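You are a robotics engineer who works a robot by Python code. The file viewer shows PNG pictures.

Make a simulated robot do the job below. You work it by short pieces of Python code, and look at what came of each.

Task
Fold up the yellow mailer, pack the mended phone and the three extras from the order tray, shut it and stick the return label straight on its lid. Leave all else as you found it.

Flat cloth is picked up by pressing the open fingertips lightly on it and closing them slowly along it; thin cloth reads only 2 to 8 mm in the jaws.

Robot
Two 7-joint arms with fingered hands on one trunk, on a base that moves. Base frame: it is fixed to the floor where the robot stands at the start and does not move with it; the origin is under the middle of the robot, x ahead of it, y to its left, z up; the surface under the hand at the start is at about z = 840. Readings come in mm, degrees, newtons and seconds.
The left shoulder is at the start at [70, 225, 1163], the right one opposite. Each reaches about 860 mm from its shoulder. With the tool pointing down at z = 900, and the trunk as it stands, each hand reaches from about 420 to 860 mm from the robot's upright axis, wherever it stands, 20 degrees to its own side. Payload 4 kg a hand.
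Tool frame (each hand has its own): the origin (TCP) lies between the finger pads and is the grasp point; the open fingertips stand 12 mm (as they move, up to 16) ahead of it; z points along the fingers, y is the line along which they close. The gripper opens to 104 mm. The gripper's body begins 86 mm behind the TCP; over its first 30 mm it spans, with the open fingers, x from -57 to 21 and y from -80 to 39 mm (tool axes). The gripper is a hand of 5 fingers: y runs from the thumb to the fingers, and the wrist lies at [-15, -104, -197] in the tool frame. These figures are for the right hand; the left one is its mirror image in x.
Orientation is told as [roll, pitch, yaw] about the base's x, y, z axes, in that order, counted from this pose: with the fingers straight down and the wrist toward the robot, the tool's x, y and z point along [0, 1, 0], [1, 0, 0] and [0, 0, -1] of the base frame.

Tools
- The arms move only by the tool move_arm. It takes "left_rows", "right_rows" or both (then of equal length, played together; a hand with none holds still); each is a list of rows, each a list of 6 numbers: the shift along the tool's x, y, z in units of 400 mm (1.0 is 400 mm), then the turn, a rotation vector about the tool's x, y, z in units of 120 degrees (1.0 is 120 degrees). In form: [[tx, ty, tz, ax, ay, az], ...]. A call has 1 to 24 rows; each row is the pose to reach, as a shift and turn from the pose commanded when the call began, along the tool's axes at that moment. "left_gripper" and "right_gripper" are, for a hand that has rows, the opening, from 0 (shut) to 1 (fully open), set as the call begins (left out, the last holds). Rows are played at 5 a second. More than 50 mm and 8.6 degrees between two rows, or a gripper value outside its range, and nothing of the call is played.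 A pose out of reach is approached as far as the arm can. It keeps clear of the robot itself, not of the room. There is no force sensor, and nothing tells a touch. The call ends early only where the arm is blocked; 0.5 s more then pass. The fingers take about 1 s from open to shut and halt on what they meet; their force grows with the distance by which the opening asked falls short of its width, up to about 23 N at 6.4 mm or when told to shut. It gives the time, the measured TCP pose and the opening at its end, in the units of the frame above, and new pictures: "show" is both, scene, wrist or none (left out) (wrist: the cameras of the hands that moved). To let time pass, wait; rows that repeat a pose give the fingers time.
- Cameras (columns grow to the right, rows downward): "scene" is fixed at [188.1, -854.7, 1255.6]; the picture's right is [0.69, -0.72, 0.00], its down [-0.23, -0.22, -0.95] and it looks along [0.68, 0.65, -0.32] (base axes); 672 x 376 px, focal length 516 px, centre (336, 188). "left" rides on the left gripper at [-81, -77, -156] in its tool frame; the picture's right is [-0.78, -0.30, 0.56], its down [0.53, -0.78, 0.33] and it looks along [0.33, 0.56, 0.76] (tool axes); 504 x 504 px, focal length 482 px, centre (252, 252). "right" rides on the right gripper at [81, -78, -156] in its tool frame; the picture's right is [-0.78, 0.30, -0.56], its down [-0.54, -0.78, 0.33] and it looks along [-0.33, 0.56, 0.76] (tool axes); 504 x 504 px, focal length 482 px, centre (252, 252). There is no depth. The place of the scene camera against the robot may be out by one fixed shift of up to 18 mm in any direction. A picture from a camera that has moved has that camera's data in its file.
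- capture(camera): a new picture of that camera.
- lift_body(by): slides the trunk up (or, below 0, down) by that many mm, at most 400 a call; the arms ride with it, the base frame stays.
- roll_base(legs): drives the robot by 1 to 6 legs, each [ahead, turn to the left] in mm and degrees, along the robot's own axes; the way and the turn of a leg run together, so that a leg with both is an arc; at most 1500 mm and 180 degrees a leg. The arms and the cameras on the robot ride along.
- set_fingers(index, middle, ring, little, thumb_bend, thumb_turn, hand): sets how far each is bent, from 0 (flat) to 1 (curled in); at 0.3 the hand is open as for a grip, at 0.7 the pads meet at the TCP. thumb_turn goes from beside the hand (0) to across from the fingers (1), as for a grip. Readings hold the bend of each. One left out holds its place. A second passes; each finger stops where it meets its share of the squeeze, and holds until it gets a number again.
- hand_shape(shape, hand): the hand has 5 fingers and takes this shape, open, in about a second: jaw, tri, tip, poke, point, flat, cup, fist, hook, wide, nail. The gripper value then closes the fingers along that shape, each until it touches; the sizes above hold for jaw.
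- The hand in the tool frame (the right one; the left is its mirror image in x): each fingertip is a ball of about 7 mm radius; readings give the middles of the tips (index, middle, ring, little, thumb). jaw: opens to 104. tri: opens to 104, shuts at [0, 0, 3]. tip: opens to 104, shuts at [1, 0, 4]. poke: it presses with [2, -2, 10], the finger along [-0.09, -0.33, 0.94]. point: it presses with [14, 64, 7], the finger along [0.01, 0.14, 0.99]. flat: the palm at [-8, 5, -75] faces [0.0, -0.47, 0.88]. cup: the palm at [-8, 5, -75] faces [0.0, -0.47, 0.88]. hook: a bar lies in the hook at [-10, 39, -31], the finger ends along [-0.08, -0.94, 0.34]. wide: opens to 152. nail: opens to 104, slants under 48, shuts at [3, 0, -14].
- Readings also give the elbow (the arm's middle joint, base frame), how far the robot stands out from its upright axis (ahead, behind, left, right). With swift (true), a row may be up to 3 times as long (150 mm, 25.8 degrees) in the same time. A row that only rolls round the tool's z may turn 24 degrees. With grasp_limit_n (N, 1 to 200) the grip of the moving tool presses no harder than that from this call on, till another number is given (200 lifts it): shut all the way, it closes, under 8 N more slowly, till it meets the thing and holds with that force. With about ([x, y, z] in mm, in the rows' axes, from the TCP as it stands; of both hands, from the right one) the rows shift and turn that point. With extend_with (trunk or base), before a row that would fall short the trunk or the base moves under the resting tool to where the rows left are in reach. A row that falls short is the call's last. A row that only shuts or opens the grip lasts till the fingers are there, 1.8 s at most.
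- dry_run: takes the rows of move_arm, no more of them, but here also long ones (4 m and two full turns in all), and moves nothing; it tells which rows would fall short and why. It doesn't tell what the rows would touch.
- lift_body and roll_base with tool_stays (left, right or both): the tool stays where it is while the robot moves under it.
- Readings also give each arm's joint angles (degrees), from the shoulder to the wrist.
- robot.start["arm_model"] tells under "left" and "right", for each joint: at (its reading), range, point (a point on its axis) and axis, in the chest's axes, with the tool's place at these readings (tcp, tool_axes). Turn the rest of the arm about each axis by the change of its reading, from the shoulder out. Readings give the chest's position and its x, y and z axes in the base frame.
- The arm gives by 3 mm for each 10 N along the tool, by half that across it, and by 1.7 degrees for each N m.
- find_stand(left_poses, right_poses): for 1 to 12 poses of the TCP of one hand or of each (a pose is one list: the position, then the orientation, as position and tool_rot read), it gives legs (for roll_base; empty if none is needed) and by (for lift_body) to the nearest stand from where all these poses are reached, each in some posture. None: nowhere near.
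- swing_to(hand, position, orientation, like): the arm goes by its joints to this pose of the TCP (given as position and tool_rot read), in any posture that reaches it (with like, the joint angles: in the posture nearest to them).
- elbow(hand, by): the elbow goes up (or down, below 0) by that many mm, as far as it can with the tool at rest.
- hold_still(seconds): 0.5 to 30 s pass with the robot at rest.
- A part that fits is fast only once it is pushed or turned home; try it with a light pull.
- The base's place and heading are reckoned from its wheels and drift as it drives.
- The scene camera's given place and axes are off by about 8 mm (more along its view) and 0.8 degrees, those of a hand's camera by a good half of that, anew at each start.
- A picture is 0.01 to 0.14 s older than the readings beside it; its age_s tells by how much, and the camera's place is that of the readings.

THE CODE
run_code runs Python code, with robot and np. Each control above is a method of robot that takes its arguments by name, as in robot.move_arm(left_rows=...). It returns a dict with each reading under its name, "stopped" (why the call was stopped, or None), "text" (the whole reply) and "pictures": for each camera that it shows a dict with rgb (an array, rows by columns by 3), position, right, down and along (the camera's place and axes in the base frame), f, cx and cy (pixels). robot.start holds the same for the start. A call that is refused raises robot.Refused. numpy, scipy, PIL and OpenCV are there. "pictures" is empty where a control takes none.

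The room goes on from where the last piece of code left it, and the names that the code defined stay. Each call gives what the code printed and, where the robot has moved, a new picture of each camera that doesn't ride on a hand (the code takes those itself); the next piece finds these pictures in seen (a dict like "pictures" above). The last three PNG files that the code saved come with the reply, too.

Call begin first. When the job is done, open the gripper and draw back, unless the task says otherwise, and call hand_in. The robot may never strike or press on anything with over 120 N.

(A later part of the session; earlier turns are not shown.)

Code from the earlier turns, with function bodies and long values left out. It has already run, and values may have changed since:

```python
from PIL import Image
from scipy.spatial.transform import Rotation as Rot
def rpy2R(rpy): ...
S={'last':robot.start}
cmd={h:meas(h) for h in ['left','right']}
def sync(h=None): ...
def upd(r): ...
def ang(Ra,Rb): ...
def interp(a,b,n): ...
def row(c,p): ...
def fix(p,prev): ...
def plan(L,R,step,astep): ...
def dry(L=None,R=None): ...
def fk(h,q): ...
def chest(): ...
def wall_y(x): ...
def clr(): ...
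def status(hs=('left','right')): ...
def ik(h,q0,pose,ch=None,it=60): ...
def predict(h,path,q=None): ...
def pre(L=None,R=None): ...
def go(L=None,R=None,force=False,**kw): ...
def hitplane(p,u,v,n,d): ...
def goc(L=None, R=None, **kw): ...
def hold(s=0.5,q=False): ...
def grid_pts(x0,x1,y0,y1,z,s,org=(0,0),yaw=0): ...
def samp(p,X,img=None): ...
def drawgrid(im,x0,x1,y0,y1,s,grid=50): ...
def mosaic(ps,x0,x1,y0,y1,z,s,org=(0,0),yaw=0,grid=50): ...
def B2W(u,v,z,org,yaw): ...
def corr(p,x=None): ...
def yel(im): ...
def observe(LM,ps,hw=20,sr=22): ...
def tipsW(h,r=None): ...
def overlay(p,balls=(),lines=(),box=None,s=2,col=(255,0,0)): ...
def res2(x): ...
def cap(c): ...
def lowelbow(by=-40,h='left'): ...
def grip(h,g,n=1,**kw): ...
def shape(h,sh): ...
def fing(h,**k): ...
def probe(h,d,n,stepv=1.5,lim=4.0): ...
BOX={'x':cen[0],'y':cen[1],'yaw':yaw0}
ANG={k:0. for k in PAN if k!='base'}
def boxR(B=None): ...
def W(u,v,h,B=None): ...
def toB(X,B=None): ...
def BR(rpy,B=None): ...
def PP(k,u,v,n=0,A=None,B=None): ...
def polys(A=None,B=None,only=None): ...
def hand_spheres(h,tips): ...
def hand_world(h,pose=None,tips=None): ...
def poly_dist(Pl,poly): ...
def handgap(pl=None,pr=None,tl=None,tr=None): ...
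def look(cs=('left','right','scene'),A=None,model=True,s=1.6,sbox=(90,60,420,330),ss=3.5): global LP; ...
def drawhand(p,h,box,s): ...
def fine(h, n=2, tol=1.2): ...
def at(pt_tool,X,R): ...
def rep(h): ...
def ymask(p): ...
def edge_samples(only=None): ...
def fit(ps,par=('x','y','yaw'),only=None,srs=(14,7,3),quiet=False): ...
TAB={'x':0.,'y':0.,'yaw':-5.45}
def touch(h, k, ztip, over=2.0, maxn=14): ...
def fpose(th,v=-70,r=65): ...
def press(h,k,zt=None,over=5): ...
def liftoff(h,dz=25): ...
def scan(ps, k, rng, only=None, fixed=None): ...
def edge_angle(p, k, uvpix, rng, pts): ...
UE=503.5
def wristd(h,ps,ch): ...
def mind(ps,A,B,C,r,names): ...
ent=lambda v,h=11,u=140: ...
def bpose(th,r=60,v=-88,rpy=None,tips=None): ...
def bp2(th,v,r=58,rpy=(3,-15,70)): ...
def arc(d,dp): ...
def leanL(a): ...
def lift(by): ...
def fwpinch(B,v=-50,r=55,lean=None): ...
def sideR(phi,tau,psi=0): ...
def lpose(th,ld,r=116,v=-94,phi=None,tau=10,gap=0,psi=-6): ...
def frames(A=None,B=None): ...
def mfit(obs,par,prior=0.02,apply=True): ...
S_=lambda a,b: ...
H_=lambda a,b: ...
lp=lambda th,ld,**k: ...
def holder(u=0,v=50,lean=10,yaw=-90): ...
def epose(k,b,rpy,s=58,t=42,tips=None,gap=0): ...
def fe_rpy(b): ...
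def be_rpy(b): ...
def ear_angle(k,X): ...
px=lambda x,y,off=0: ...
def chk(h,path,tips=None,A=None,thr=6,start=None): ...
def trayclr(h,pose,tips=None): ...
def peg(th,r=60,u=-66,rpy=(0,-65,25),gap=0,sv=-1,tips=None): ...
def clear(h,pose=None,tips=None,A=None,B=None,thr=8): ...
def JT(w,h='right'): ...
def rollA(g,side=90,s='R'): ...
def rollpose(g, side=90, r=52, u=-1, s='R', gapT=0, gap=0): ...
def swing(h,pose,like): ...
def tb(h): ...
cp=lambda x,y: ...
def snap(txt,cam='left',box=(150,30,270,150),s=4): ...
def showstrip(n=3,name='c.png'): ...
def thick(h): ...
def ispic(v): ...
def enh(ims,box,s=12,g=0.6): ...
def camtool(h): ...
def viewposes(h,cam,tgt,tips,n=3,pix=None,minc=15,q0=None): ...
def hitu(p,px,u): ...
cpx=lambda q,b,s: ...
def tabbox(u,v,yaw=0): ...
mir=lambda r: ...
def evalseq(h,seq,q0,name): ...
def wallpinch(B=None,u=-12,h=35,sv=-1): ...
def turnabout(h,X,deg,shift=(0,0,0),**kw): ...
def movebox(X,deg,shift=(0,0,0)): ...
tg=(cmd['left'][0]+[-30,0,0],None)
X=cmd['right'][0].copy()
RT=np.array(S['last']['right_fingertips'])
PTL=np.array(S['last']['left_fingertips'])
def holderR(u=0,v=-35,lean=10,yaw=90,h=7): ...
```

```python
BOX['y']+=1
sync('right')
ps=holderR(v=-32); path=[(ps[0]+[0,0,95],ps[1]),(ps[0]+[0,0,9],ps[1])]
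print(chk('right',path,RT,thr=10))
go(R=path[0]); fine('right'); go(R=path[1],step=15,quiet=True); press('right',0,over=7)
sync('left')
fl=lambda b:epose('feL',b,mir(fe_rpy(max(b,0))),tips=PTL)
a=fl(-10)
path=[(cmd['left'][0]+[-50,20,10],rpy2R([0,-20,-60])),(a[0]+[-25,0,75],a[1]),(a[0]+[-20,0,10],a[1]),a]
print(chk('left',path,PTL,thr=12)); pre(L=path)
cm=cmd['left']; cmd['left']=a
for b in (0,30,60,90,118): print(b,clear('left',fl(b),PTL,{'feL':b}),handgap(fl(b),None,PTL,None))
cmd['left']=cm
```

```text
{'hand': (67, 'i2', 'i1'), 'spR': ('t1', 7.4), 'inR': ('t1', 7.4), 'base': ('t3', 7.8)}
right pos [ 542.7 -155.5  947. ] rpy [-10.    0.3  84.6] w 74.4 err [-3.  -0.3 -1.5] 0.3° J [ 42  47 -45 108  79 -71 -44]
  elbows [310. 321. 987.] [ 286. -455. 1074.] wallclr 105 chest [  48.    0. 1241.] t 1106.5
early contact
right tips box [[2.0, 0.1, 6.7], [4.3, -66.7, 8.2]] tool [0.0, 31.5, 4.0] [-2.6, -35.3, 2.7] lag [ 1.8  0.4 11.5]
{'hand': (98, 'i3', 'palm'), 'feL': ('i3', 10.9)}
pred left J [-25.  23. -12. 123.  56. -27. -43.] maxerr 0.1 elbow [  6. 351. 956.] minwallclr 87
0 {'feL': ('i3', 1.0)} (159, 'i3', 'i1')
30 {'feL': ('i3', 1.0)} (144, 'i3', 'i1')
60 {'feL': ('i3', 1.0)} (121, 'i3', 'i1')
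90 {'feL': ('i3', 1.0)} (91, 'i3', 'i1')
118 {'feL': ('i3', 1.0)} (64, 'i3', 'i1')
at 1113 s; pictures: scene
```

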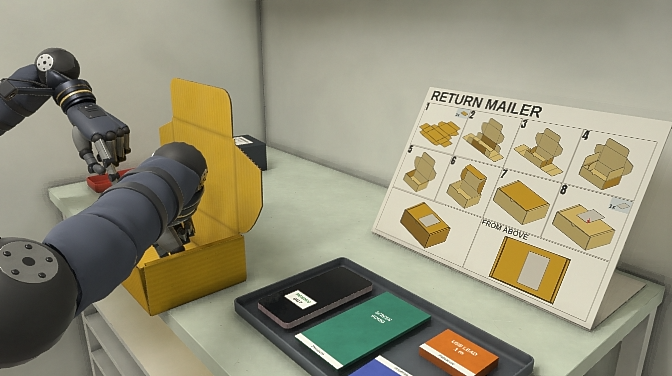

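```python
go(R=(cmd['right'][0]+[0,0,3],None),quiet=True); rep('right')
go(L=path,step=20); fine('left')
look()
fit(list(LP.values()),par=('x','y','yaw','front'))
look(sbox=(20,60,330,376),ss=3)
```

```text
right tips box [[1.2, 9.8, 7.9], [3.6, -68.7, 9.9]] tool [0.5, 41.0, 4.4] [-2.5, -37.5, 2.7] lag [ 1.3  0.6 10.2]
left pos [438.8  98.3 847.9] rpy [  0.2 -35.1 -40.6] w 95.8 err [ 1.2 -1.1 -0.8] 0.2° J [-26  21 -10 123  57 -29 -47]
  elbows [  4. 340. 954.] [ 267. -445. 1044.] wallclr 116 chest [  48.    0. 1242.] t 1118.1
fit {'x': 547.5, 'y': -122.7, 'yaw': -5.2, 'front': 93.9} n [40, 79, 236] med 0.63
at 1119 s; pictures: scene, s.png, h.png
```

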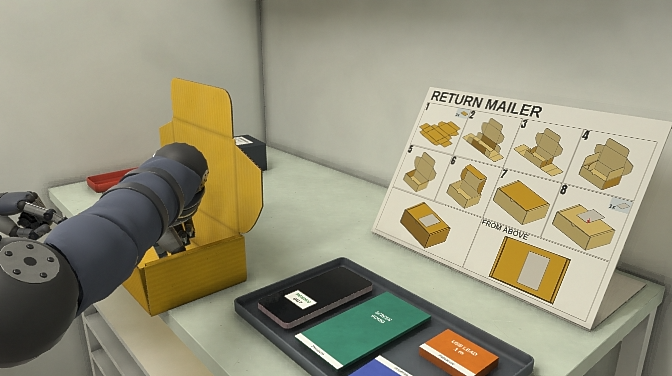

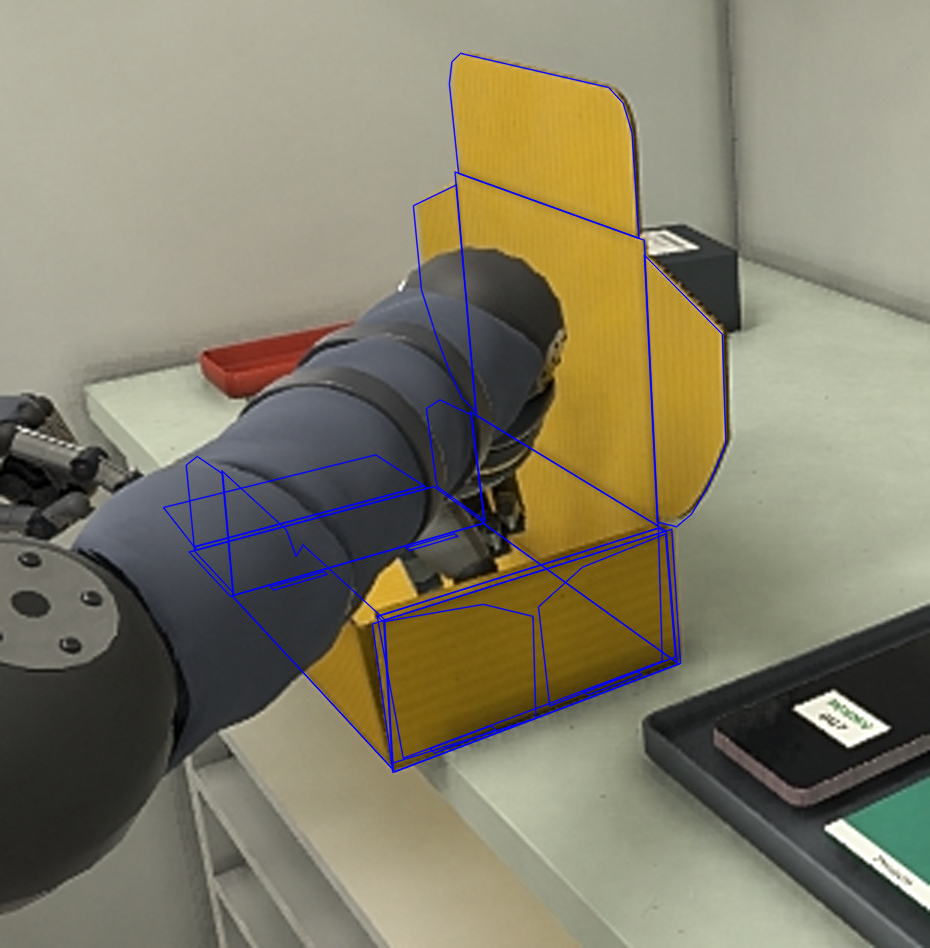

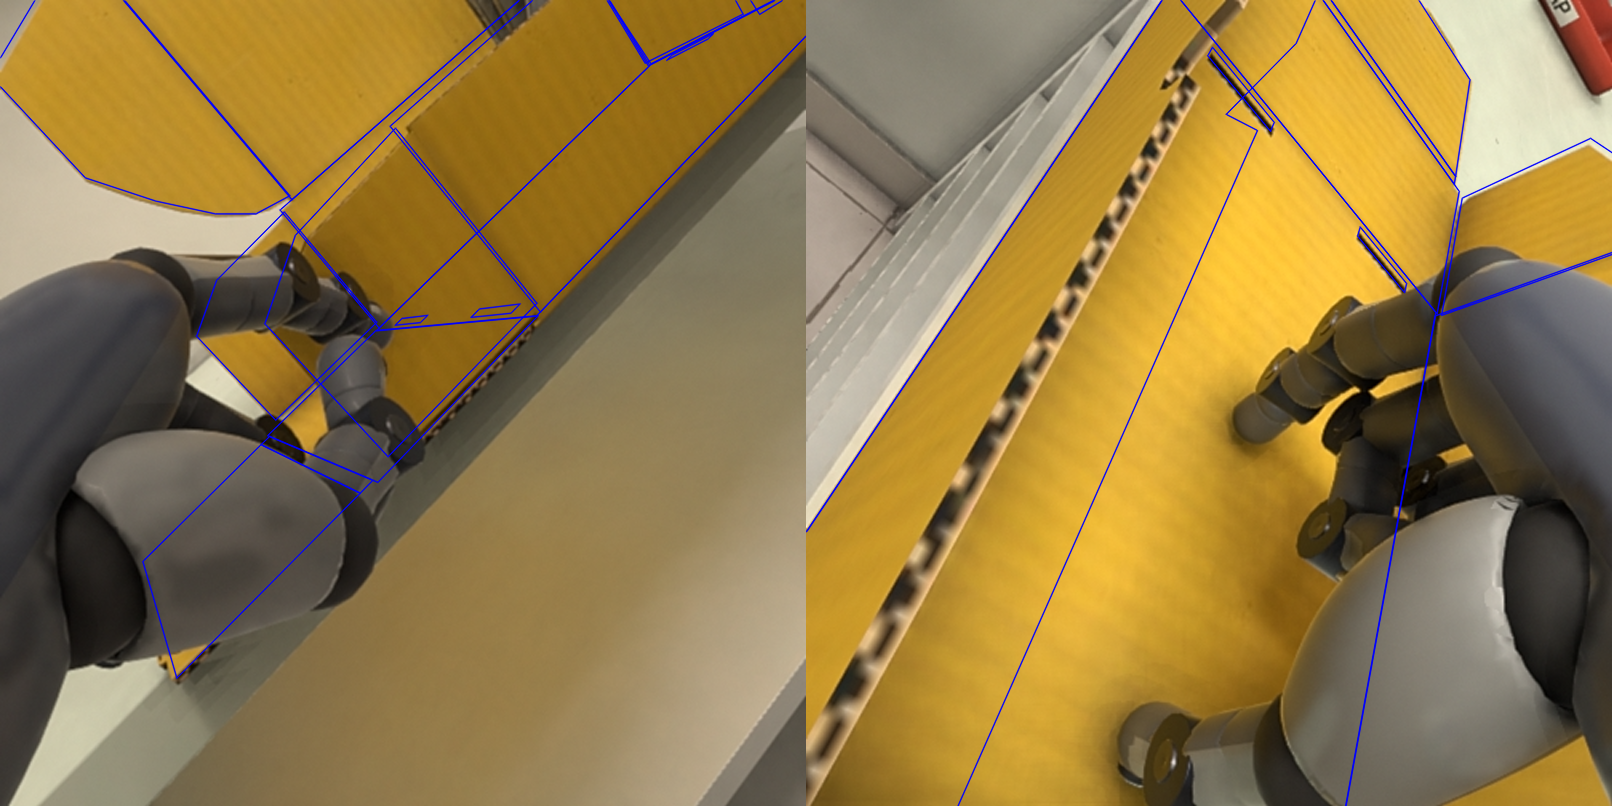

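```python
ANG['front']=87
go(L=[fl(b) for b in range(0,116,8)],step=8)
ANG['feL']=ear_angle('feL',tipsW('left')[0]); print(ANG['feL'])
look()
fit(list(LP.values()),par=('x','y','yaw'),only=['lid','tuck','wingL','wingR','sideR','inL','sideL','back','beL'])
print(ear_angle('feL',tipsW('left')[0]))
look(sbox=(20,60,330,376),ss=3)
```

```text
left pos [545.   31.1 854.4] rpy [  0.1 -35.1 -83.6] w 0.0 err [ 0.8 -1.2  1.2] 0.5° J [ 21  22 -27  82  97 -64 -78]
  elbows [247. 335. 962.] [ 269. -443. 1044.] wallclr 97 chest [  48.    0. 1242.] t 1125.3
113.0
fit {'x': 550.3, 'y': -122.1, 'yaw': -5.1} n [46, 26, 129] med 0.55
115.0
at 1125 s; pictures: scene, s.png, h.png
```

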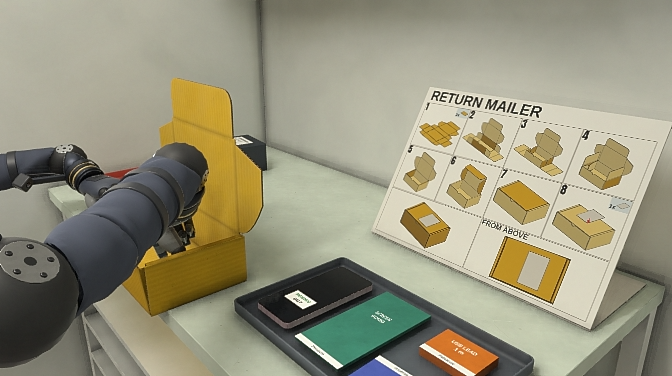

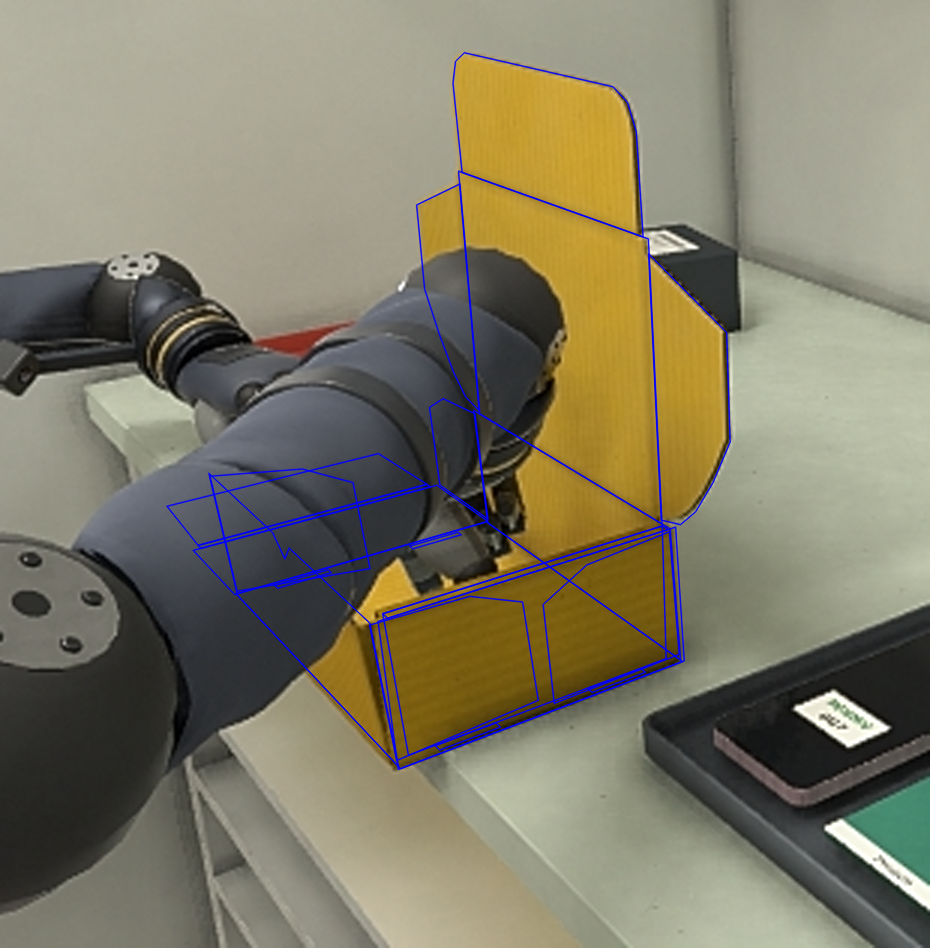

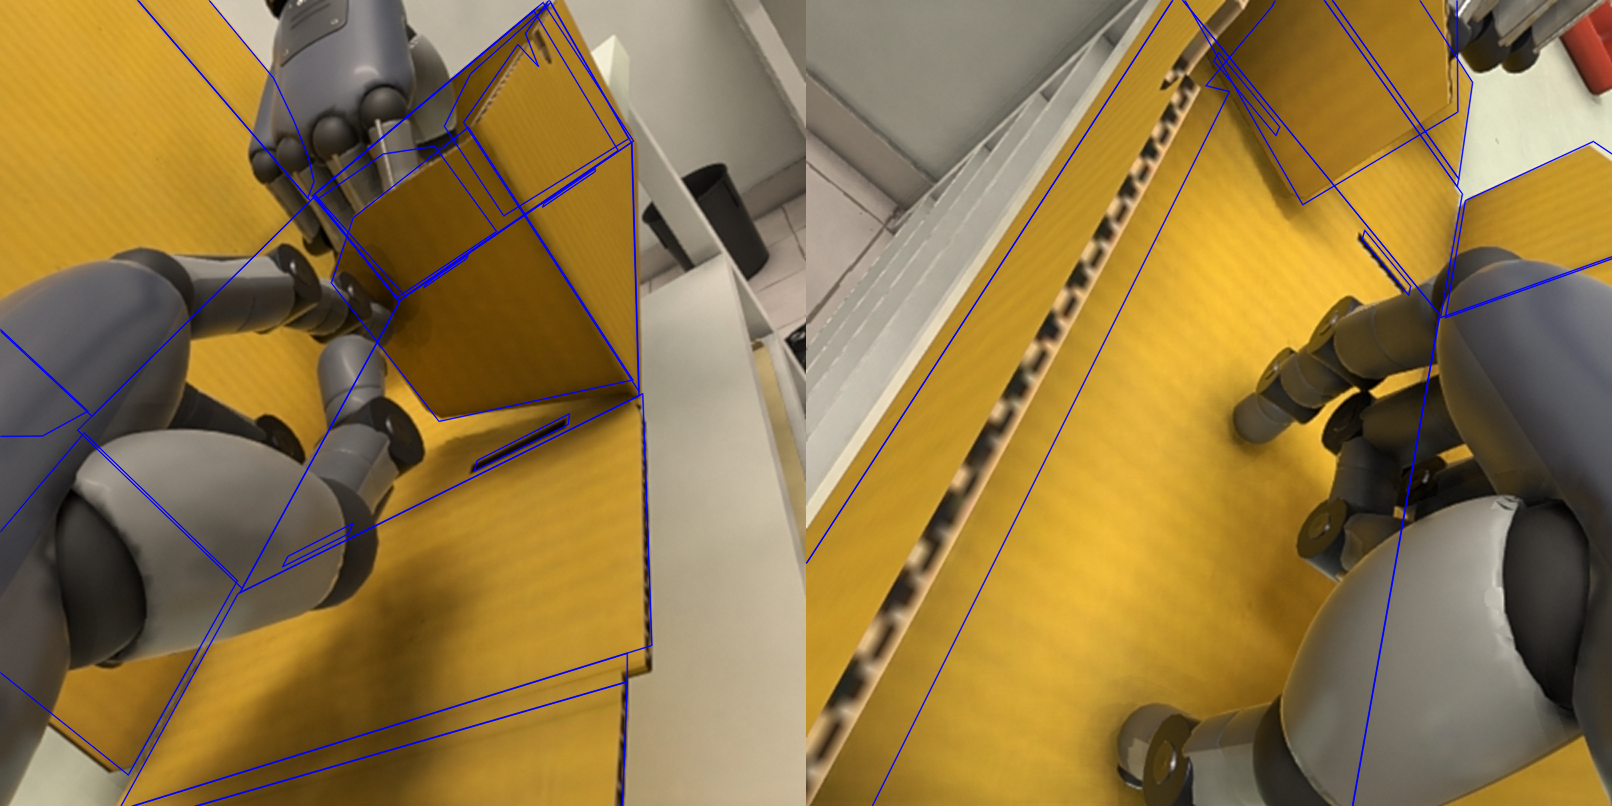

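```python
BOX['x']-=1.5
hold(23,True)
ANG['front']=85
go(L=[fl(b) for b in (105,95,85,76)],step=12)
ANG['feL']=91
bl=lambda b:epose('beL',b,(0,-35,-np.interp(b,[0,60,115],[78,82,75])),tips=PTL)
ev=boxR()[:,1]; eu=boxR()[:,0]; a=bl(-9); c0=cmd['left']
path=[(c0[0]+ev*50,c0[1]),(a[0]+ev*35-eu*50,a[1]),(a[0]+ev*32,a[1]),a]
print(chk('left',path,PTL,thr=12)); pre(L=path); dry(L=path)
for b in (0,10,30,60,90,115): print(b,clear('left',bl(b),PTL,{'beL':b}),handgap(bl(b),None,PTL,None))
C,r,nm=hand_world('left',path[2],PTL); q=np.array([toB(c,TAB) for c in C]); print('max table v',(q[:,1]+r).max())
look(('left','right'))
```

```text
left pos [532.   69.6 856. ] rpy [  0.2 -35.2 -69.8] w 95.9 err [ 1.1 -0.4  1.2] 0.3° J [  9  27 -22  96  92 -52 -70]
  elbows [189. 368. 952.] [ 269. -443. 1044.] wallclr 70 chest [  48.    0. 1242.] t 1149.5
{'hand': (109, 'i3', 'i1'), 'beL': ('i3', 8.4)}
pred left J [ 44.  15. -26.  40. 102. -77. -97.] maxerr 0.1 elbow [ 355.  303. 1024.] minwallclr 49
every row is in reach
left fingertips at the last pose, as now bent (base frame): [[659.0, 41.0, 887.0], [671.0, 132.0, 894.0], [686.0, 138.0, 896.0], [697.0, 143.0, 899.0], [650.0, 80.0, 891.0]]
0 {'beL': ('i2', -0.1)} (162, 'i3', 'i2')
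10 {'beL': ('i3', 1.0)} (158, 'i3', 'i2')
30 {'beL': ('i3', 1.0)} (146, 'i3', 'i2')
60 {'beL': ('i3', 1.0)} (121, 'i3', 'i2')
90 {'beL': ('i3', 1.0)} (92, 'i3', 'i2')
115 {'beL': ('i3', 1.0)} (68, 'i3', 'i2')
max table v 431.3402003935527
at 1150 s; pictures: scene, h.png
```

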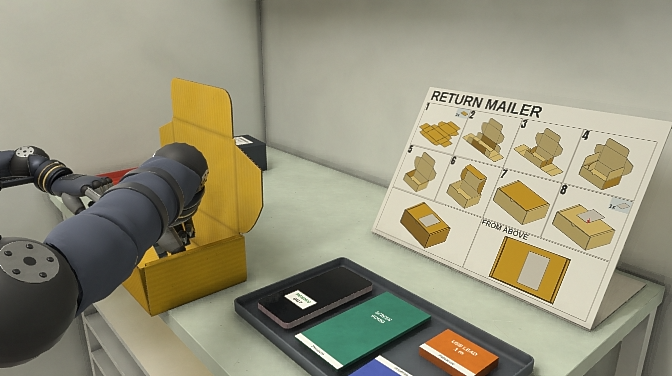

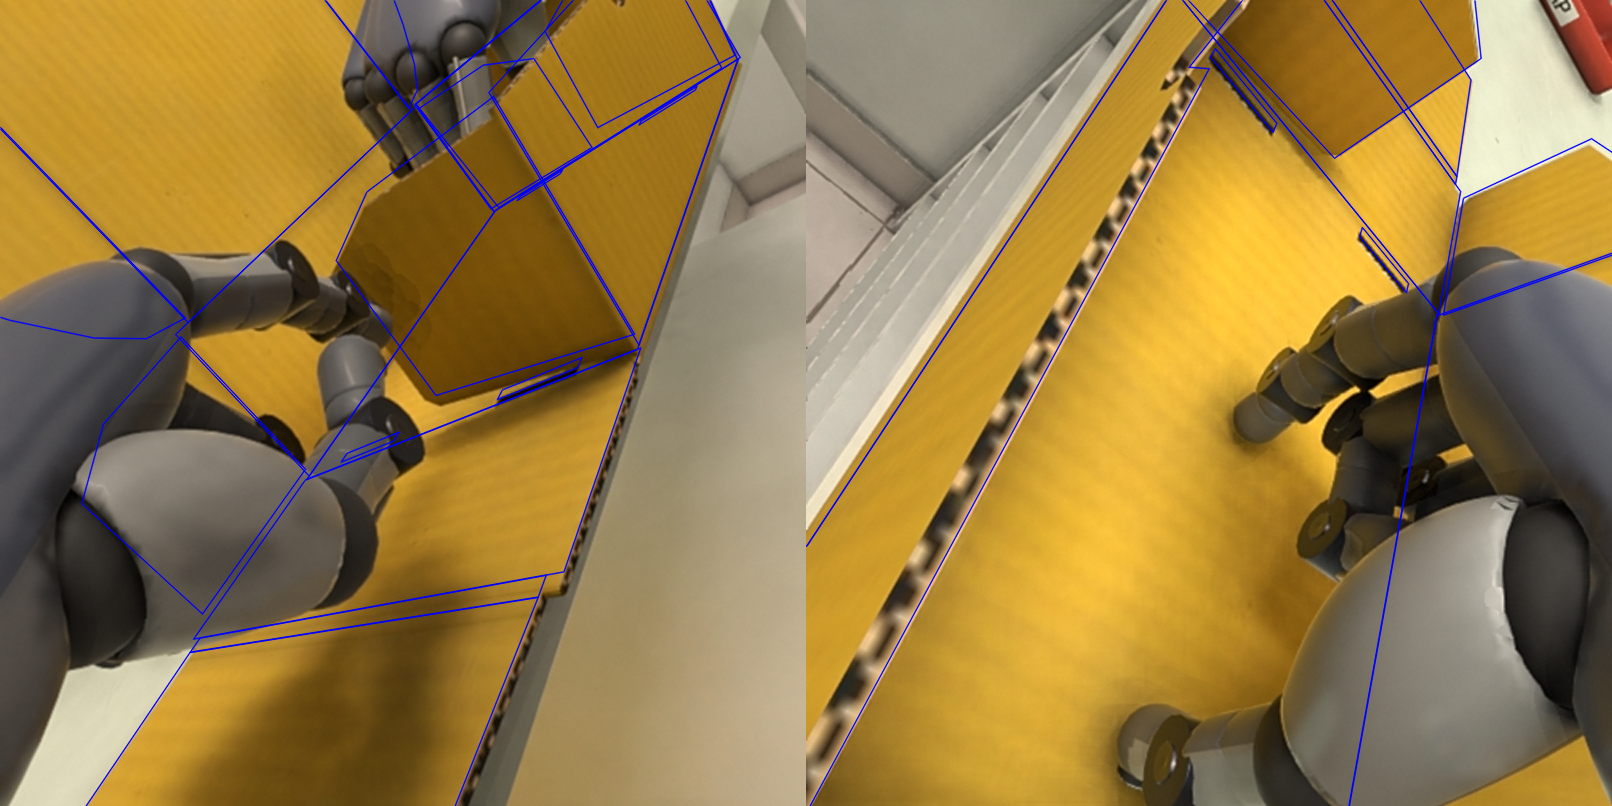

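```python
path=[(p[0]+[0,0,5],p[1]) for p in path[:3]]+[a]
go(L=path,step=20); fine('left')
look(('left','right')); Image.open('h.png').save('c.png')
ANG['back']=89.5
go(L=[bl(b) for b in range(0,65,8)],step=8)
ANG['beL']=ear_angle('beL',tipsW('left')[0]); print(ANG['beL'])
look(sbox=(20,60,330,376),ss=3)
```

```text
left pos [666.6  91.8 852. ] rpy [ -0.1 -35.2 -82.8] w 95.9 err [0.8 0.1 1.4] 0.4° J [ 44  15 -24  40 101 -77 -96]
  elbows [ 354.  303. 1023.] [ 266. -444. 1042.] wallclr 119 chest [  48.    0. 1242.] t 1152.6
left pos [602.   74.9 850.7] rpy [  0.2 -34.7 -87.5] w 0.0 err [-0.1  0.2 -0. ] 0.8° J [ 33  20 -26  62 101 -75 -88]
  elbows [304. 328. 987.] [ 268. -444. 1043.] wallclr 99 chest [  48.    0. 1242.] t 1156.4
64.5
at 1156 s; pictures: scene, c.png, s.png, h.png
```

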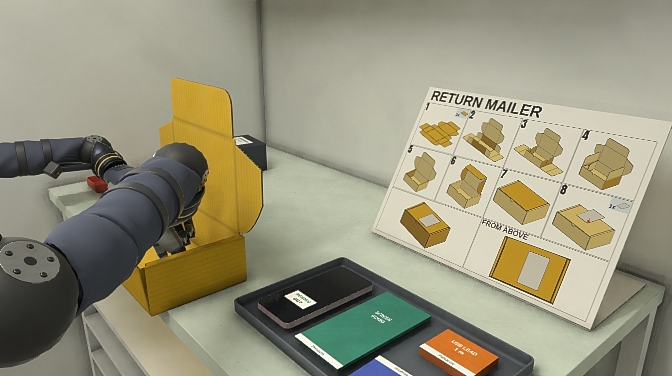

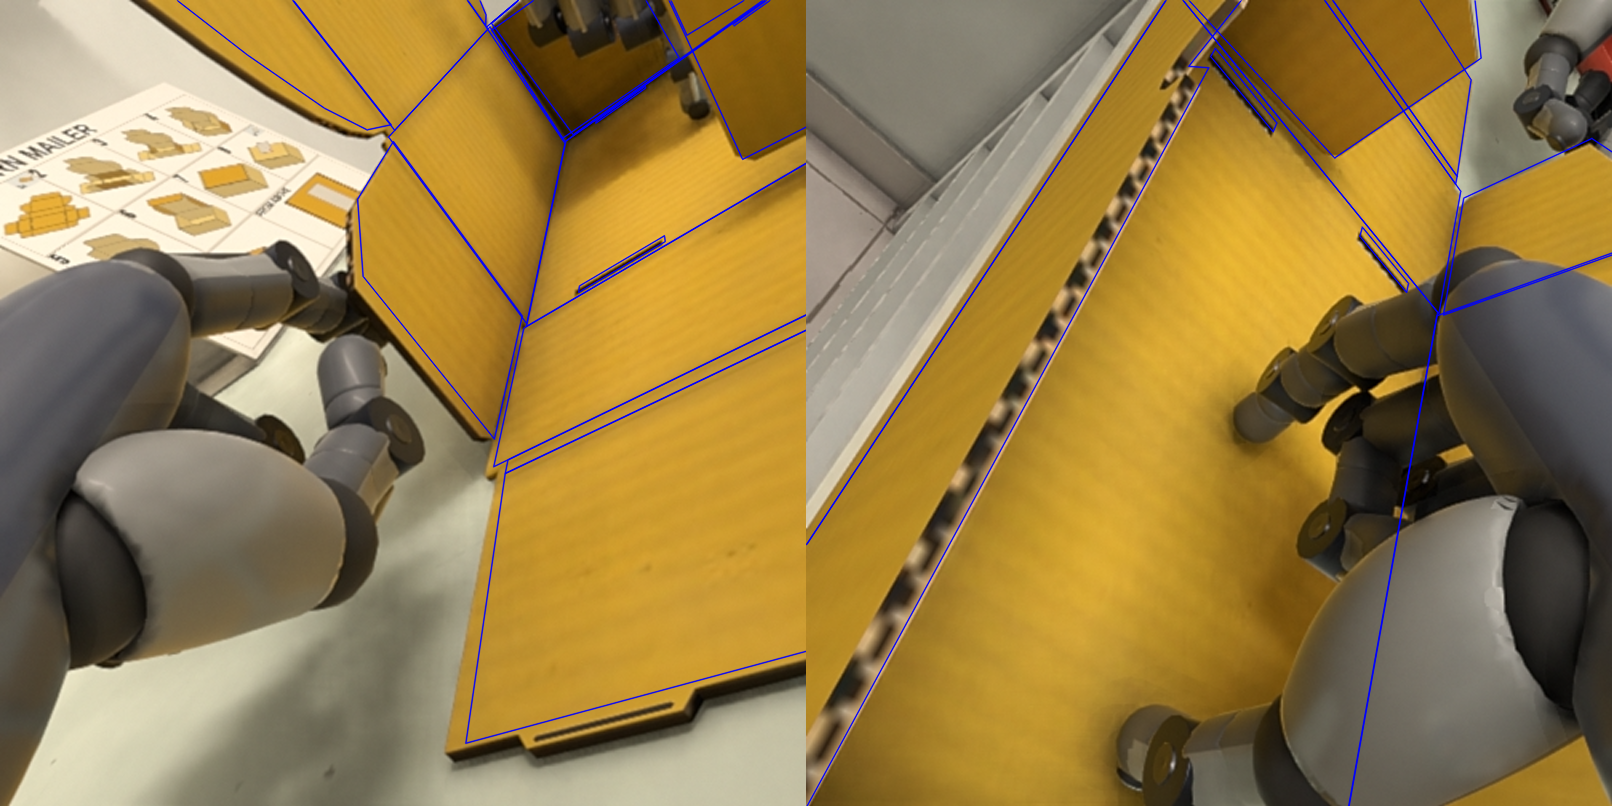

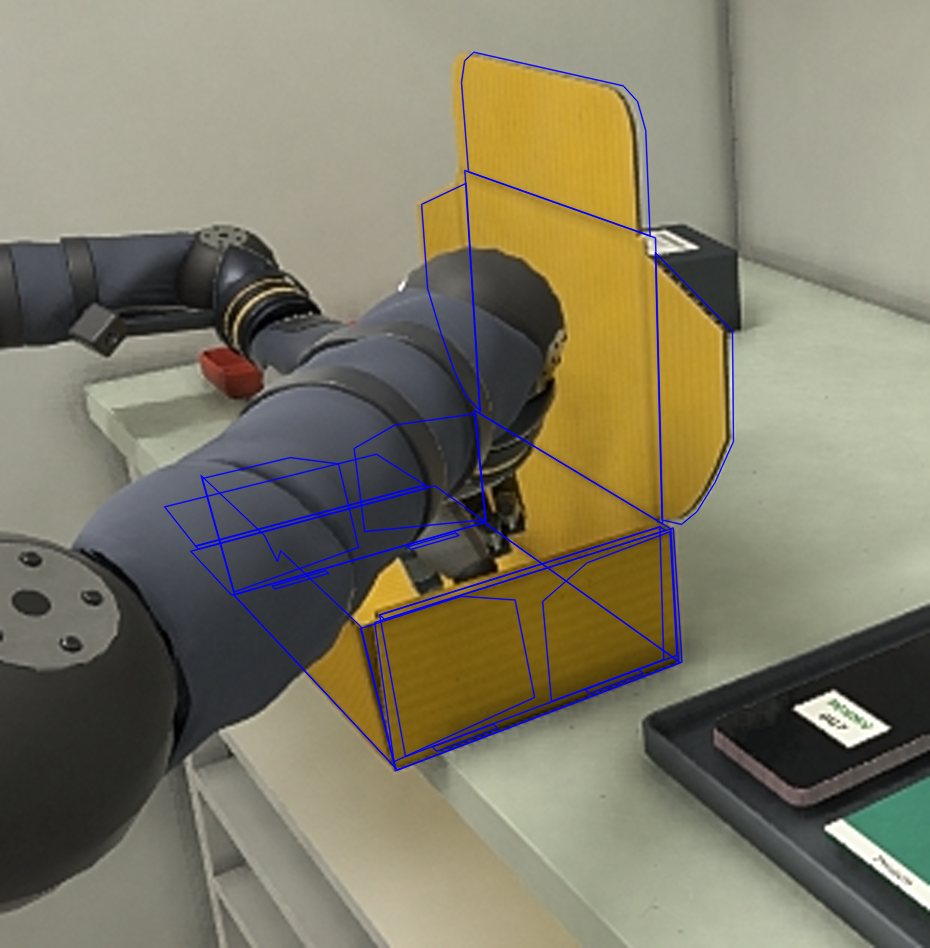

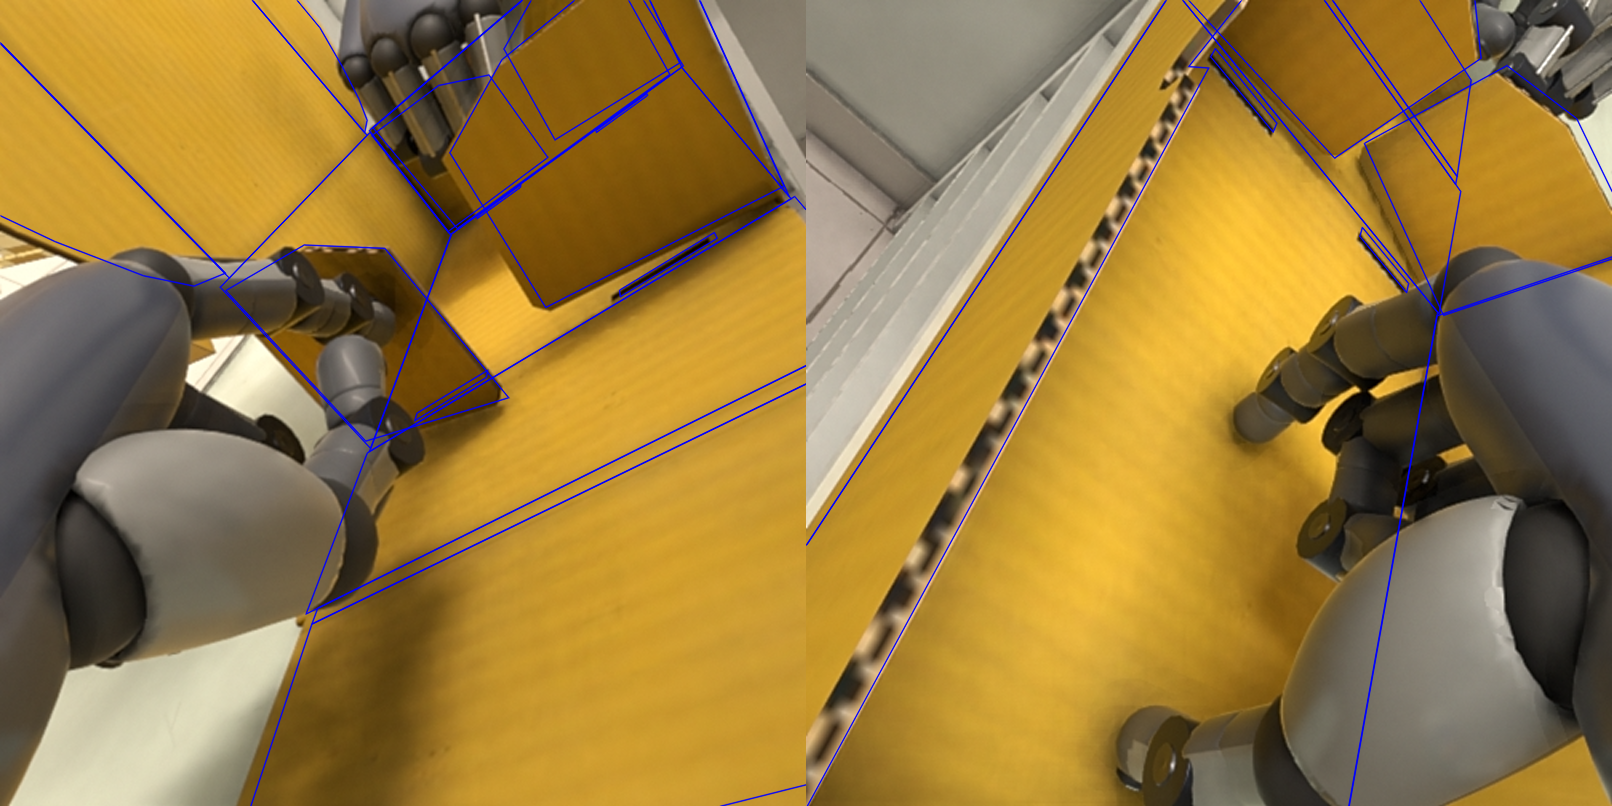

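```python
go(L=[bl(b) for b in (72,80,88,96,104,113)],step=8)
print(ear_angle('beL',tipsW('left')[0]))
hold(24,True)
go(L=[bl(b) for b in (104,95,86,77)],step=12)
c0=cmd['left']; go(L=(c0[0]+ev*35+[0,0,20],None))
ANG['beL']=90; ANG['back']=90.5; ANG['lid']=-1.5
look(); fit(list(LP.values()),par=('x','y','yaw','beL','feL'))
look(sbox=(20,60,330,376),ss=3)
```

```text
left pos [580.4  29.4 850.7] rpy [  0.  -35.1 -81. ] w 96.0 err [-3.   0.7 -0.1] 0.6° J [ 25  19 -27  75  96 -64 -79]
  elbows [271. 322. 964.] [ 268. -444. 1043.] wallclr 108 chest [  48.    0. 1242.] t 1159.1
112.0
left pos [592.5  64.  850.9] rpy [  0.1 -35.  -85.5] w 0.0 err [-0.7  0.1  0.1] 0.5° J [ 29  20 -25  67 100 -72 -86]
  elbows [291. 328. 982.] [ 268. -447. 1044.] wallclr 100 chest [  48.    0. 1242.] t 1184.3
left pos [595.9  99.9 872.8] rpy [  0.2 -35.  -85.5] w 0.0 err [-0.5  1.2  2. ] 0.4° J [ 30  24 -23  69 102 -75 -84]
  elbows [288. 348. 988.] [ 268. -447. 1044.] wallclr 81 chest [  48.    0. 1242.] t 1185.1
fit {'x': 547.2, 'y': -126.5, 'yaw': -5.3, 'beL': 88.4, 'feL': 91.8} n [54, 67, 243] med 0.74
at 1185 s; pictures: scene, s.png, h.png
```

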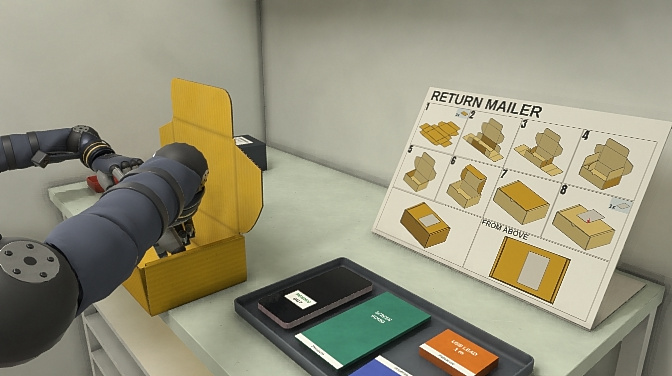

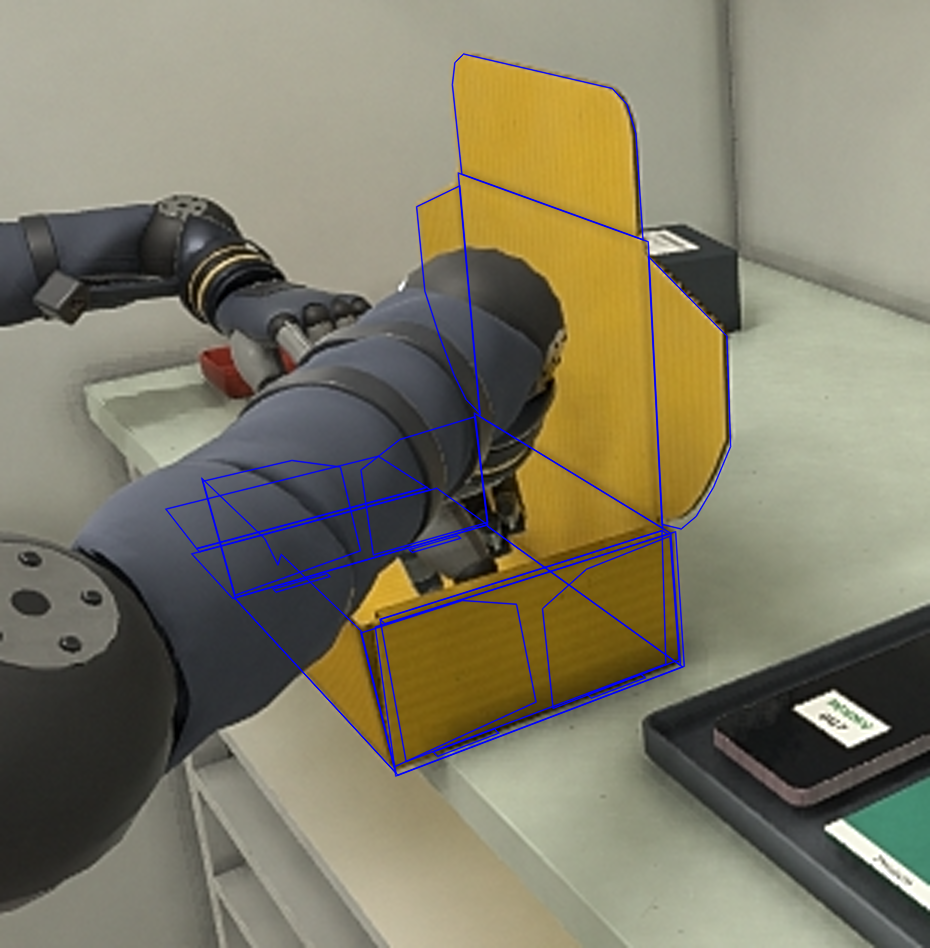

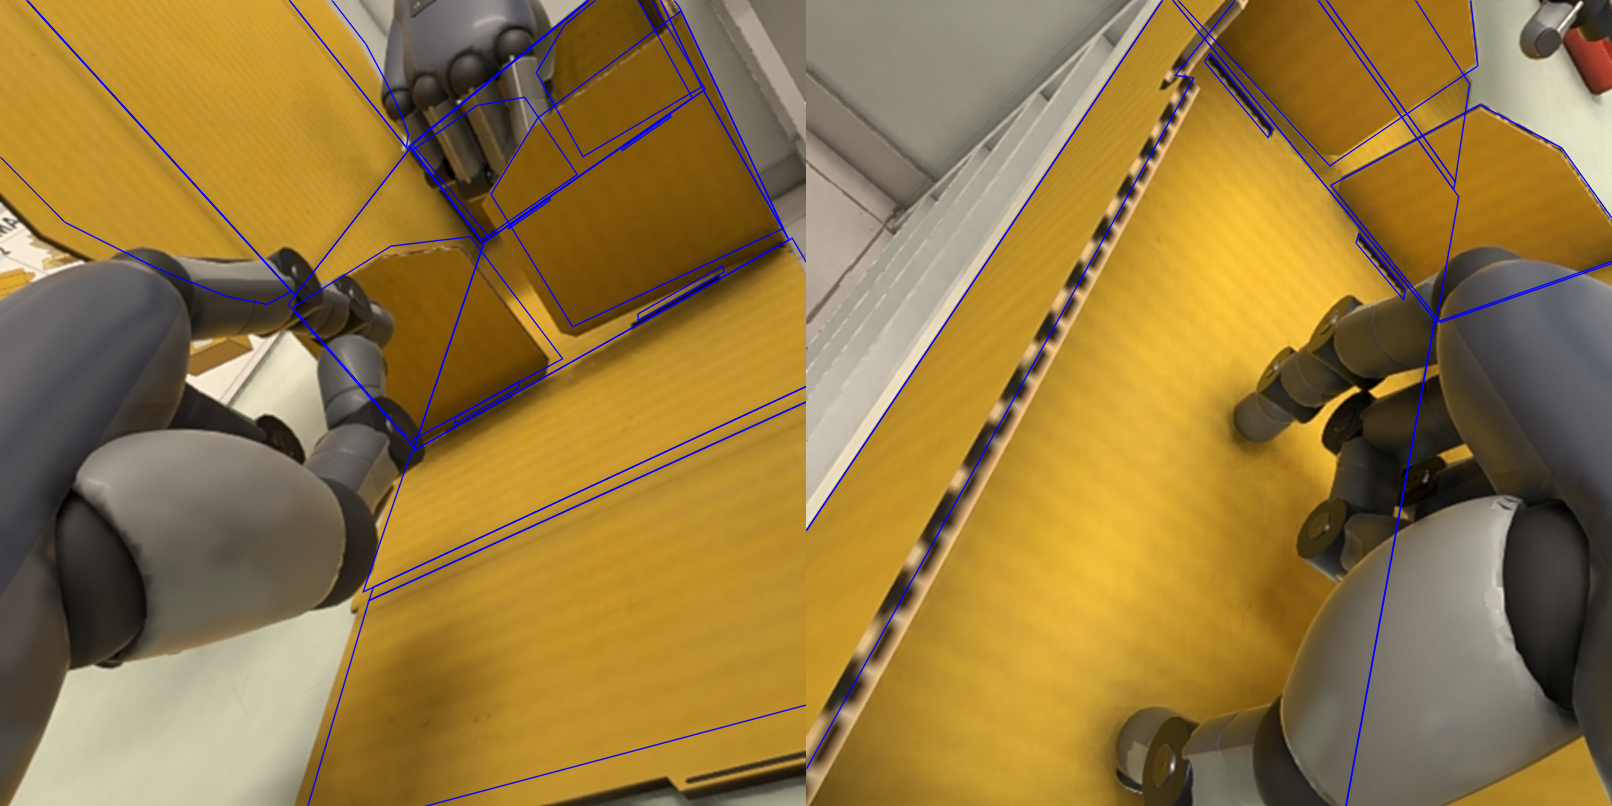

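```python
BOX.update(x=548.8,y=-122.7,yaw=-5.2)
print('edge u',UE-toB(W(0,180,0),TAB)[0])
sync('left')
RPL=(0,-65,-40)
pg=lambda th,**k: peg(th,rpy=RPL,sv=1,tips=PTL,**k)
st=at(PTL[0],W(-130,225,60),BR([0,-55,-45]))
path=[(cmd['left'][0]+[-60,10,30],BR([0,-40,-70])),st,pg(0,u=-115,gap=18),pg(0,u=-67,gap=18)]
print(chk('left',path,PTL,thr=15)); pre(L=path); dry(L=path)
```

```text
edge u -53.687418647276445
{'hand': (140, 'i3', 'i1'), 'sideL': ('i2', 6.4), 'spL': ('i2', 8.7), 'inL': ('i2', 9.6), 'table': ('i3', 6.3)}
pred left J [ -10.    1.    4.   72.  125.  -63. -131.] maxerr 0.1 elbow [ 81. 234. 914.] minwallclr 51
every row is in reach
left fingertips at the last pose, as now bent (base frame): [[498.0, 60.0, 816.0], [457.0, 135.0, 777.0], [464.0, 149.0, 777.0], [470.0, 160.0, 778.0], [468.0, 84.0, 799.0]]
at 1185 s; pictures: scene
```

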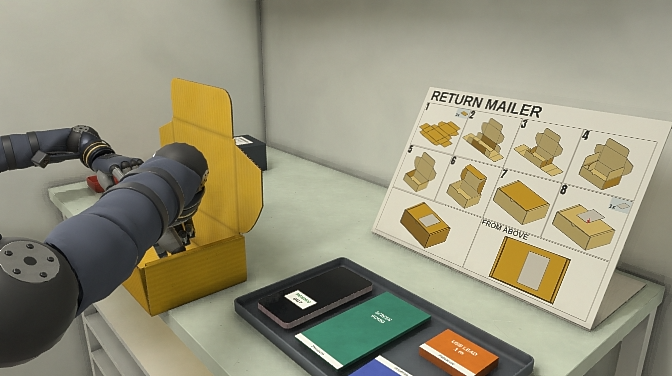

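```python
go(L=path[:2],step=25); go(L=path[2],step=20); fine('left'); go(L=path[3],step=15); rep('left')
look(('left',)); 
```

```text
left pos [429.9 152.1 853.2] rpy [ -0.1 -54.9 -50.1] w 0.0 err [2.1 2.  0.3] 0.1° J [ -26   17    6  106  118  -52 -104]
  elbows [ -4. 323. 950.] [ 267. -443. 1043.] wallclr 133 chest [  48.    0. 1242.] t 1187.6
left pos [441.9  91.6 759.4] rpy [ -0.2 -65.  -45.1] w 0.0 err [ 0.1 -2.1 -1. ] 0.1° J [ -18    4    1   77  131  -62 -134]
  elbows [ 40. 250. 925.] [ 267. -444. 1046.] wallclr 202 chest [  48.    0. 1242.] t 1189.4
left pos [488.9  92.4 761.9] rpy [ -0.2 -64.8 -45. ] w 0.0 err [-0.7  3.1  1.5] 0.2° J [ -11    5    0   72  130  -60 -132]
  elbows [ 77. 250. 916.] [ 267. -444. 1046.] wallclr 198 chest [  48.    0. 1242.] t 1191.6
left tips box [[-67.9, 180.9, -24.7], [-99.4, 201.7, -42.3]] tool [-14.2, 62.8, -0.2] [-18.5, 30.9, -26.6] lag [-0.7  3.1  1.5]
at 1192 s; pictures: scene, h.png
```

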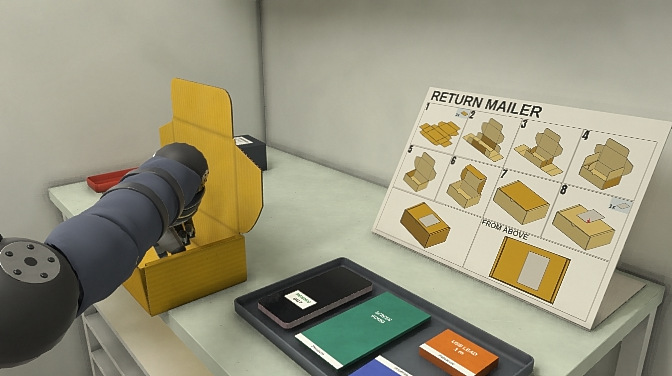

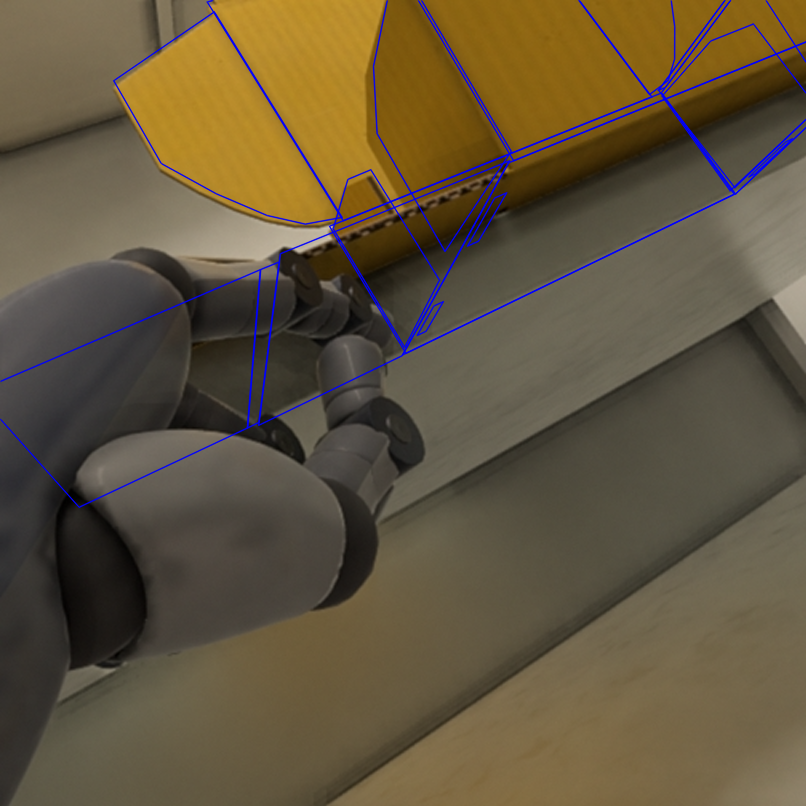

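```python
path=[pg(th,r=56,u=np.interp(th,[0,20,45],[-66,-66,-58]),gap=5) for th in range(0,46,5)]
go(L=path,step=6); rep('left'); ANG['sideL']=44
look(('left','right')); Image.open('h.png').save('c.png')
path=[pg(th,r=58,u=np.interp(th,[45,75],[-58,-54]),gap=np.interp(th,[45,70],[5,0])) for th in range(50,86,5)]
go(L=path,step=6); rep('left'); ANG['sideL']=85
look(sbox=(20,60,330,376),ss=3)
```

```text
left pos [497.9  80.  818. ] rpy [  0.1 -64.9 -45.3] w 95.9 err [0.2 2.  0.9] 0.1° J [ -14    6   -3   87  128  -51 -124]
  elbows [ 61. 260. 919.] [ 267. -444. 1046.] wallclr 190 chest [  48.    0. 1242.] t 1194.4
left tips box [[-57.6, 170.7, 30.0], [-89.4, 190.1, 13.8]] tool [-12.9, 61.2, -0.1] [-18.5, 30.9, -26.6] lag [0.2 2.  0.9]
left pos [498.2  44.6 846.2] rpy [ -0.1 -64.9 -45.1] w 0.0 err [-0.2  2.3  1.8] 0.1° J [ -14    7   -9   93  128  -42 -123]
  elbows [ 56. 260. 920.] [ 267. -444. 1046.] wallclr 190 chest [  48.    0. 1242.] t 1197.4
left tips box [[-53.9, 133.9, 59.7], [-85.8, 154.9, 42.0]] tool [-14.1, 63.1, 0.3] [-18.5, 30.9, -26.6] lag [-0.2  2.3  1.8]
at 1197 s; pictures: scene, c.png, s.png, h.png
```

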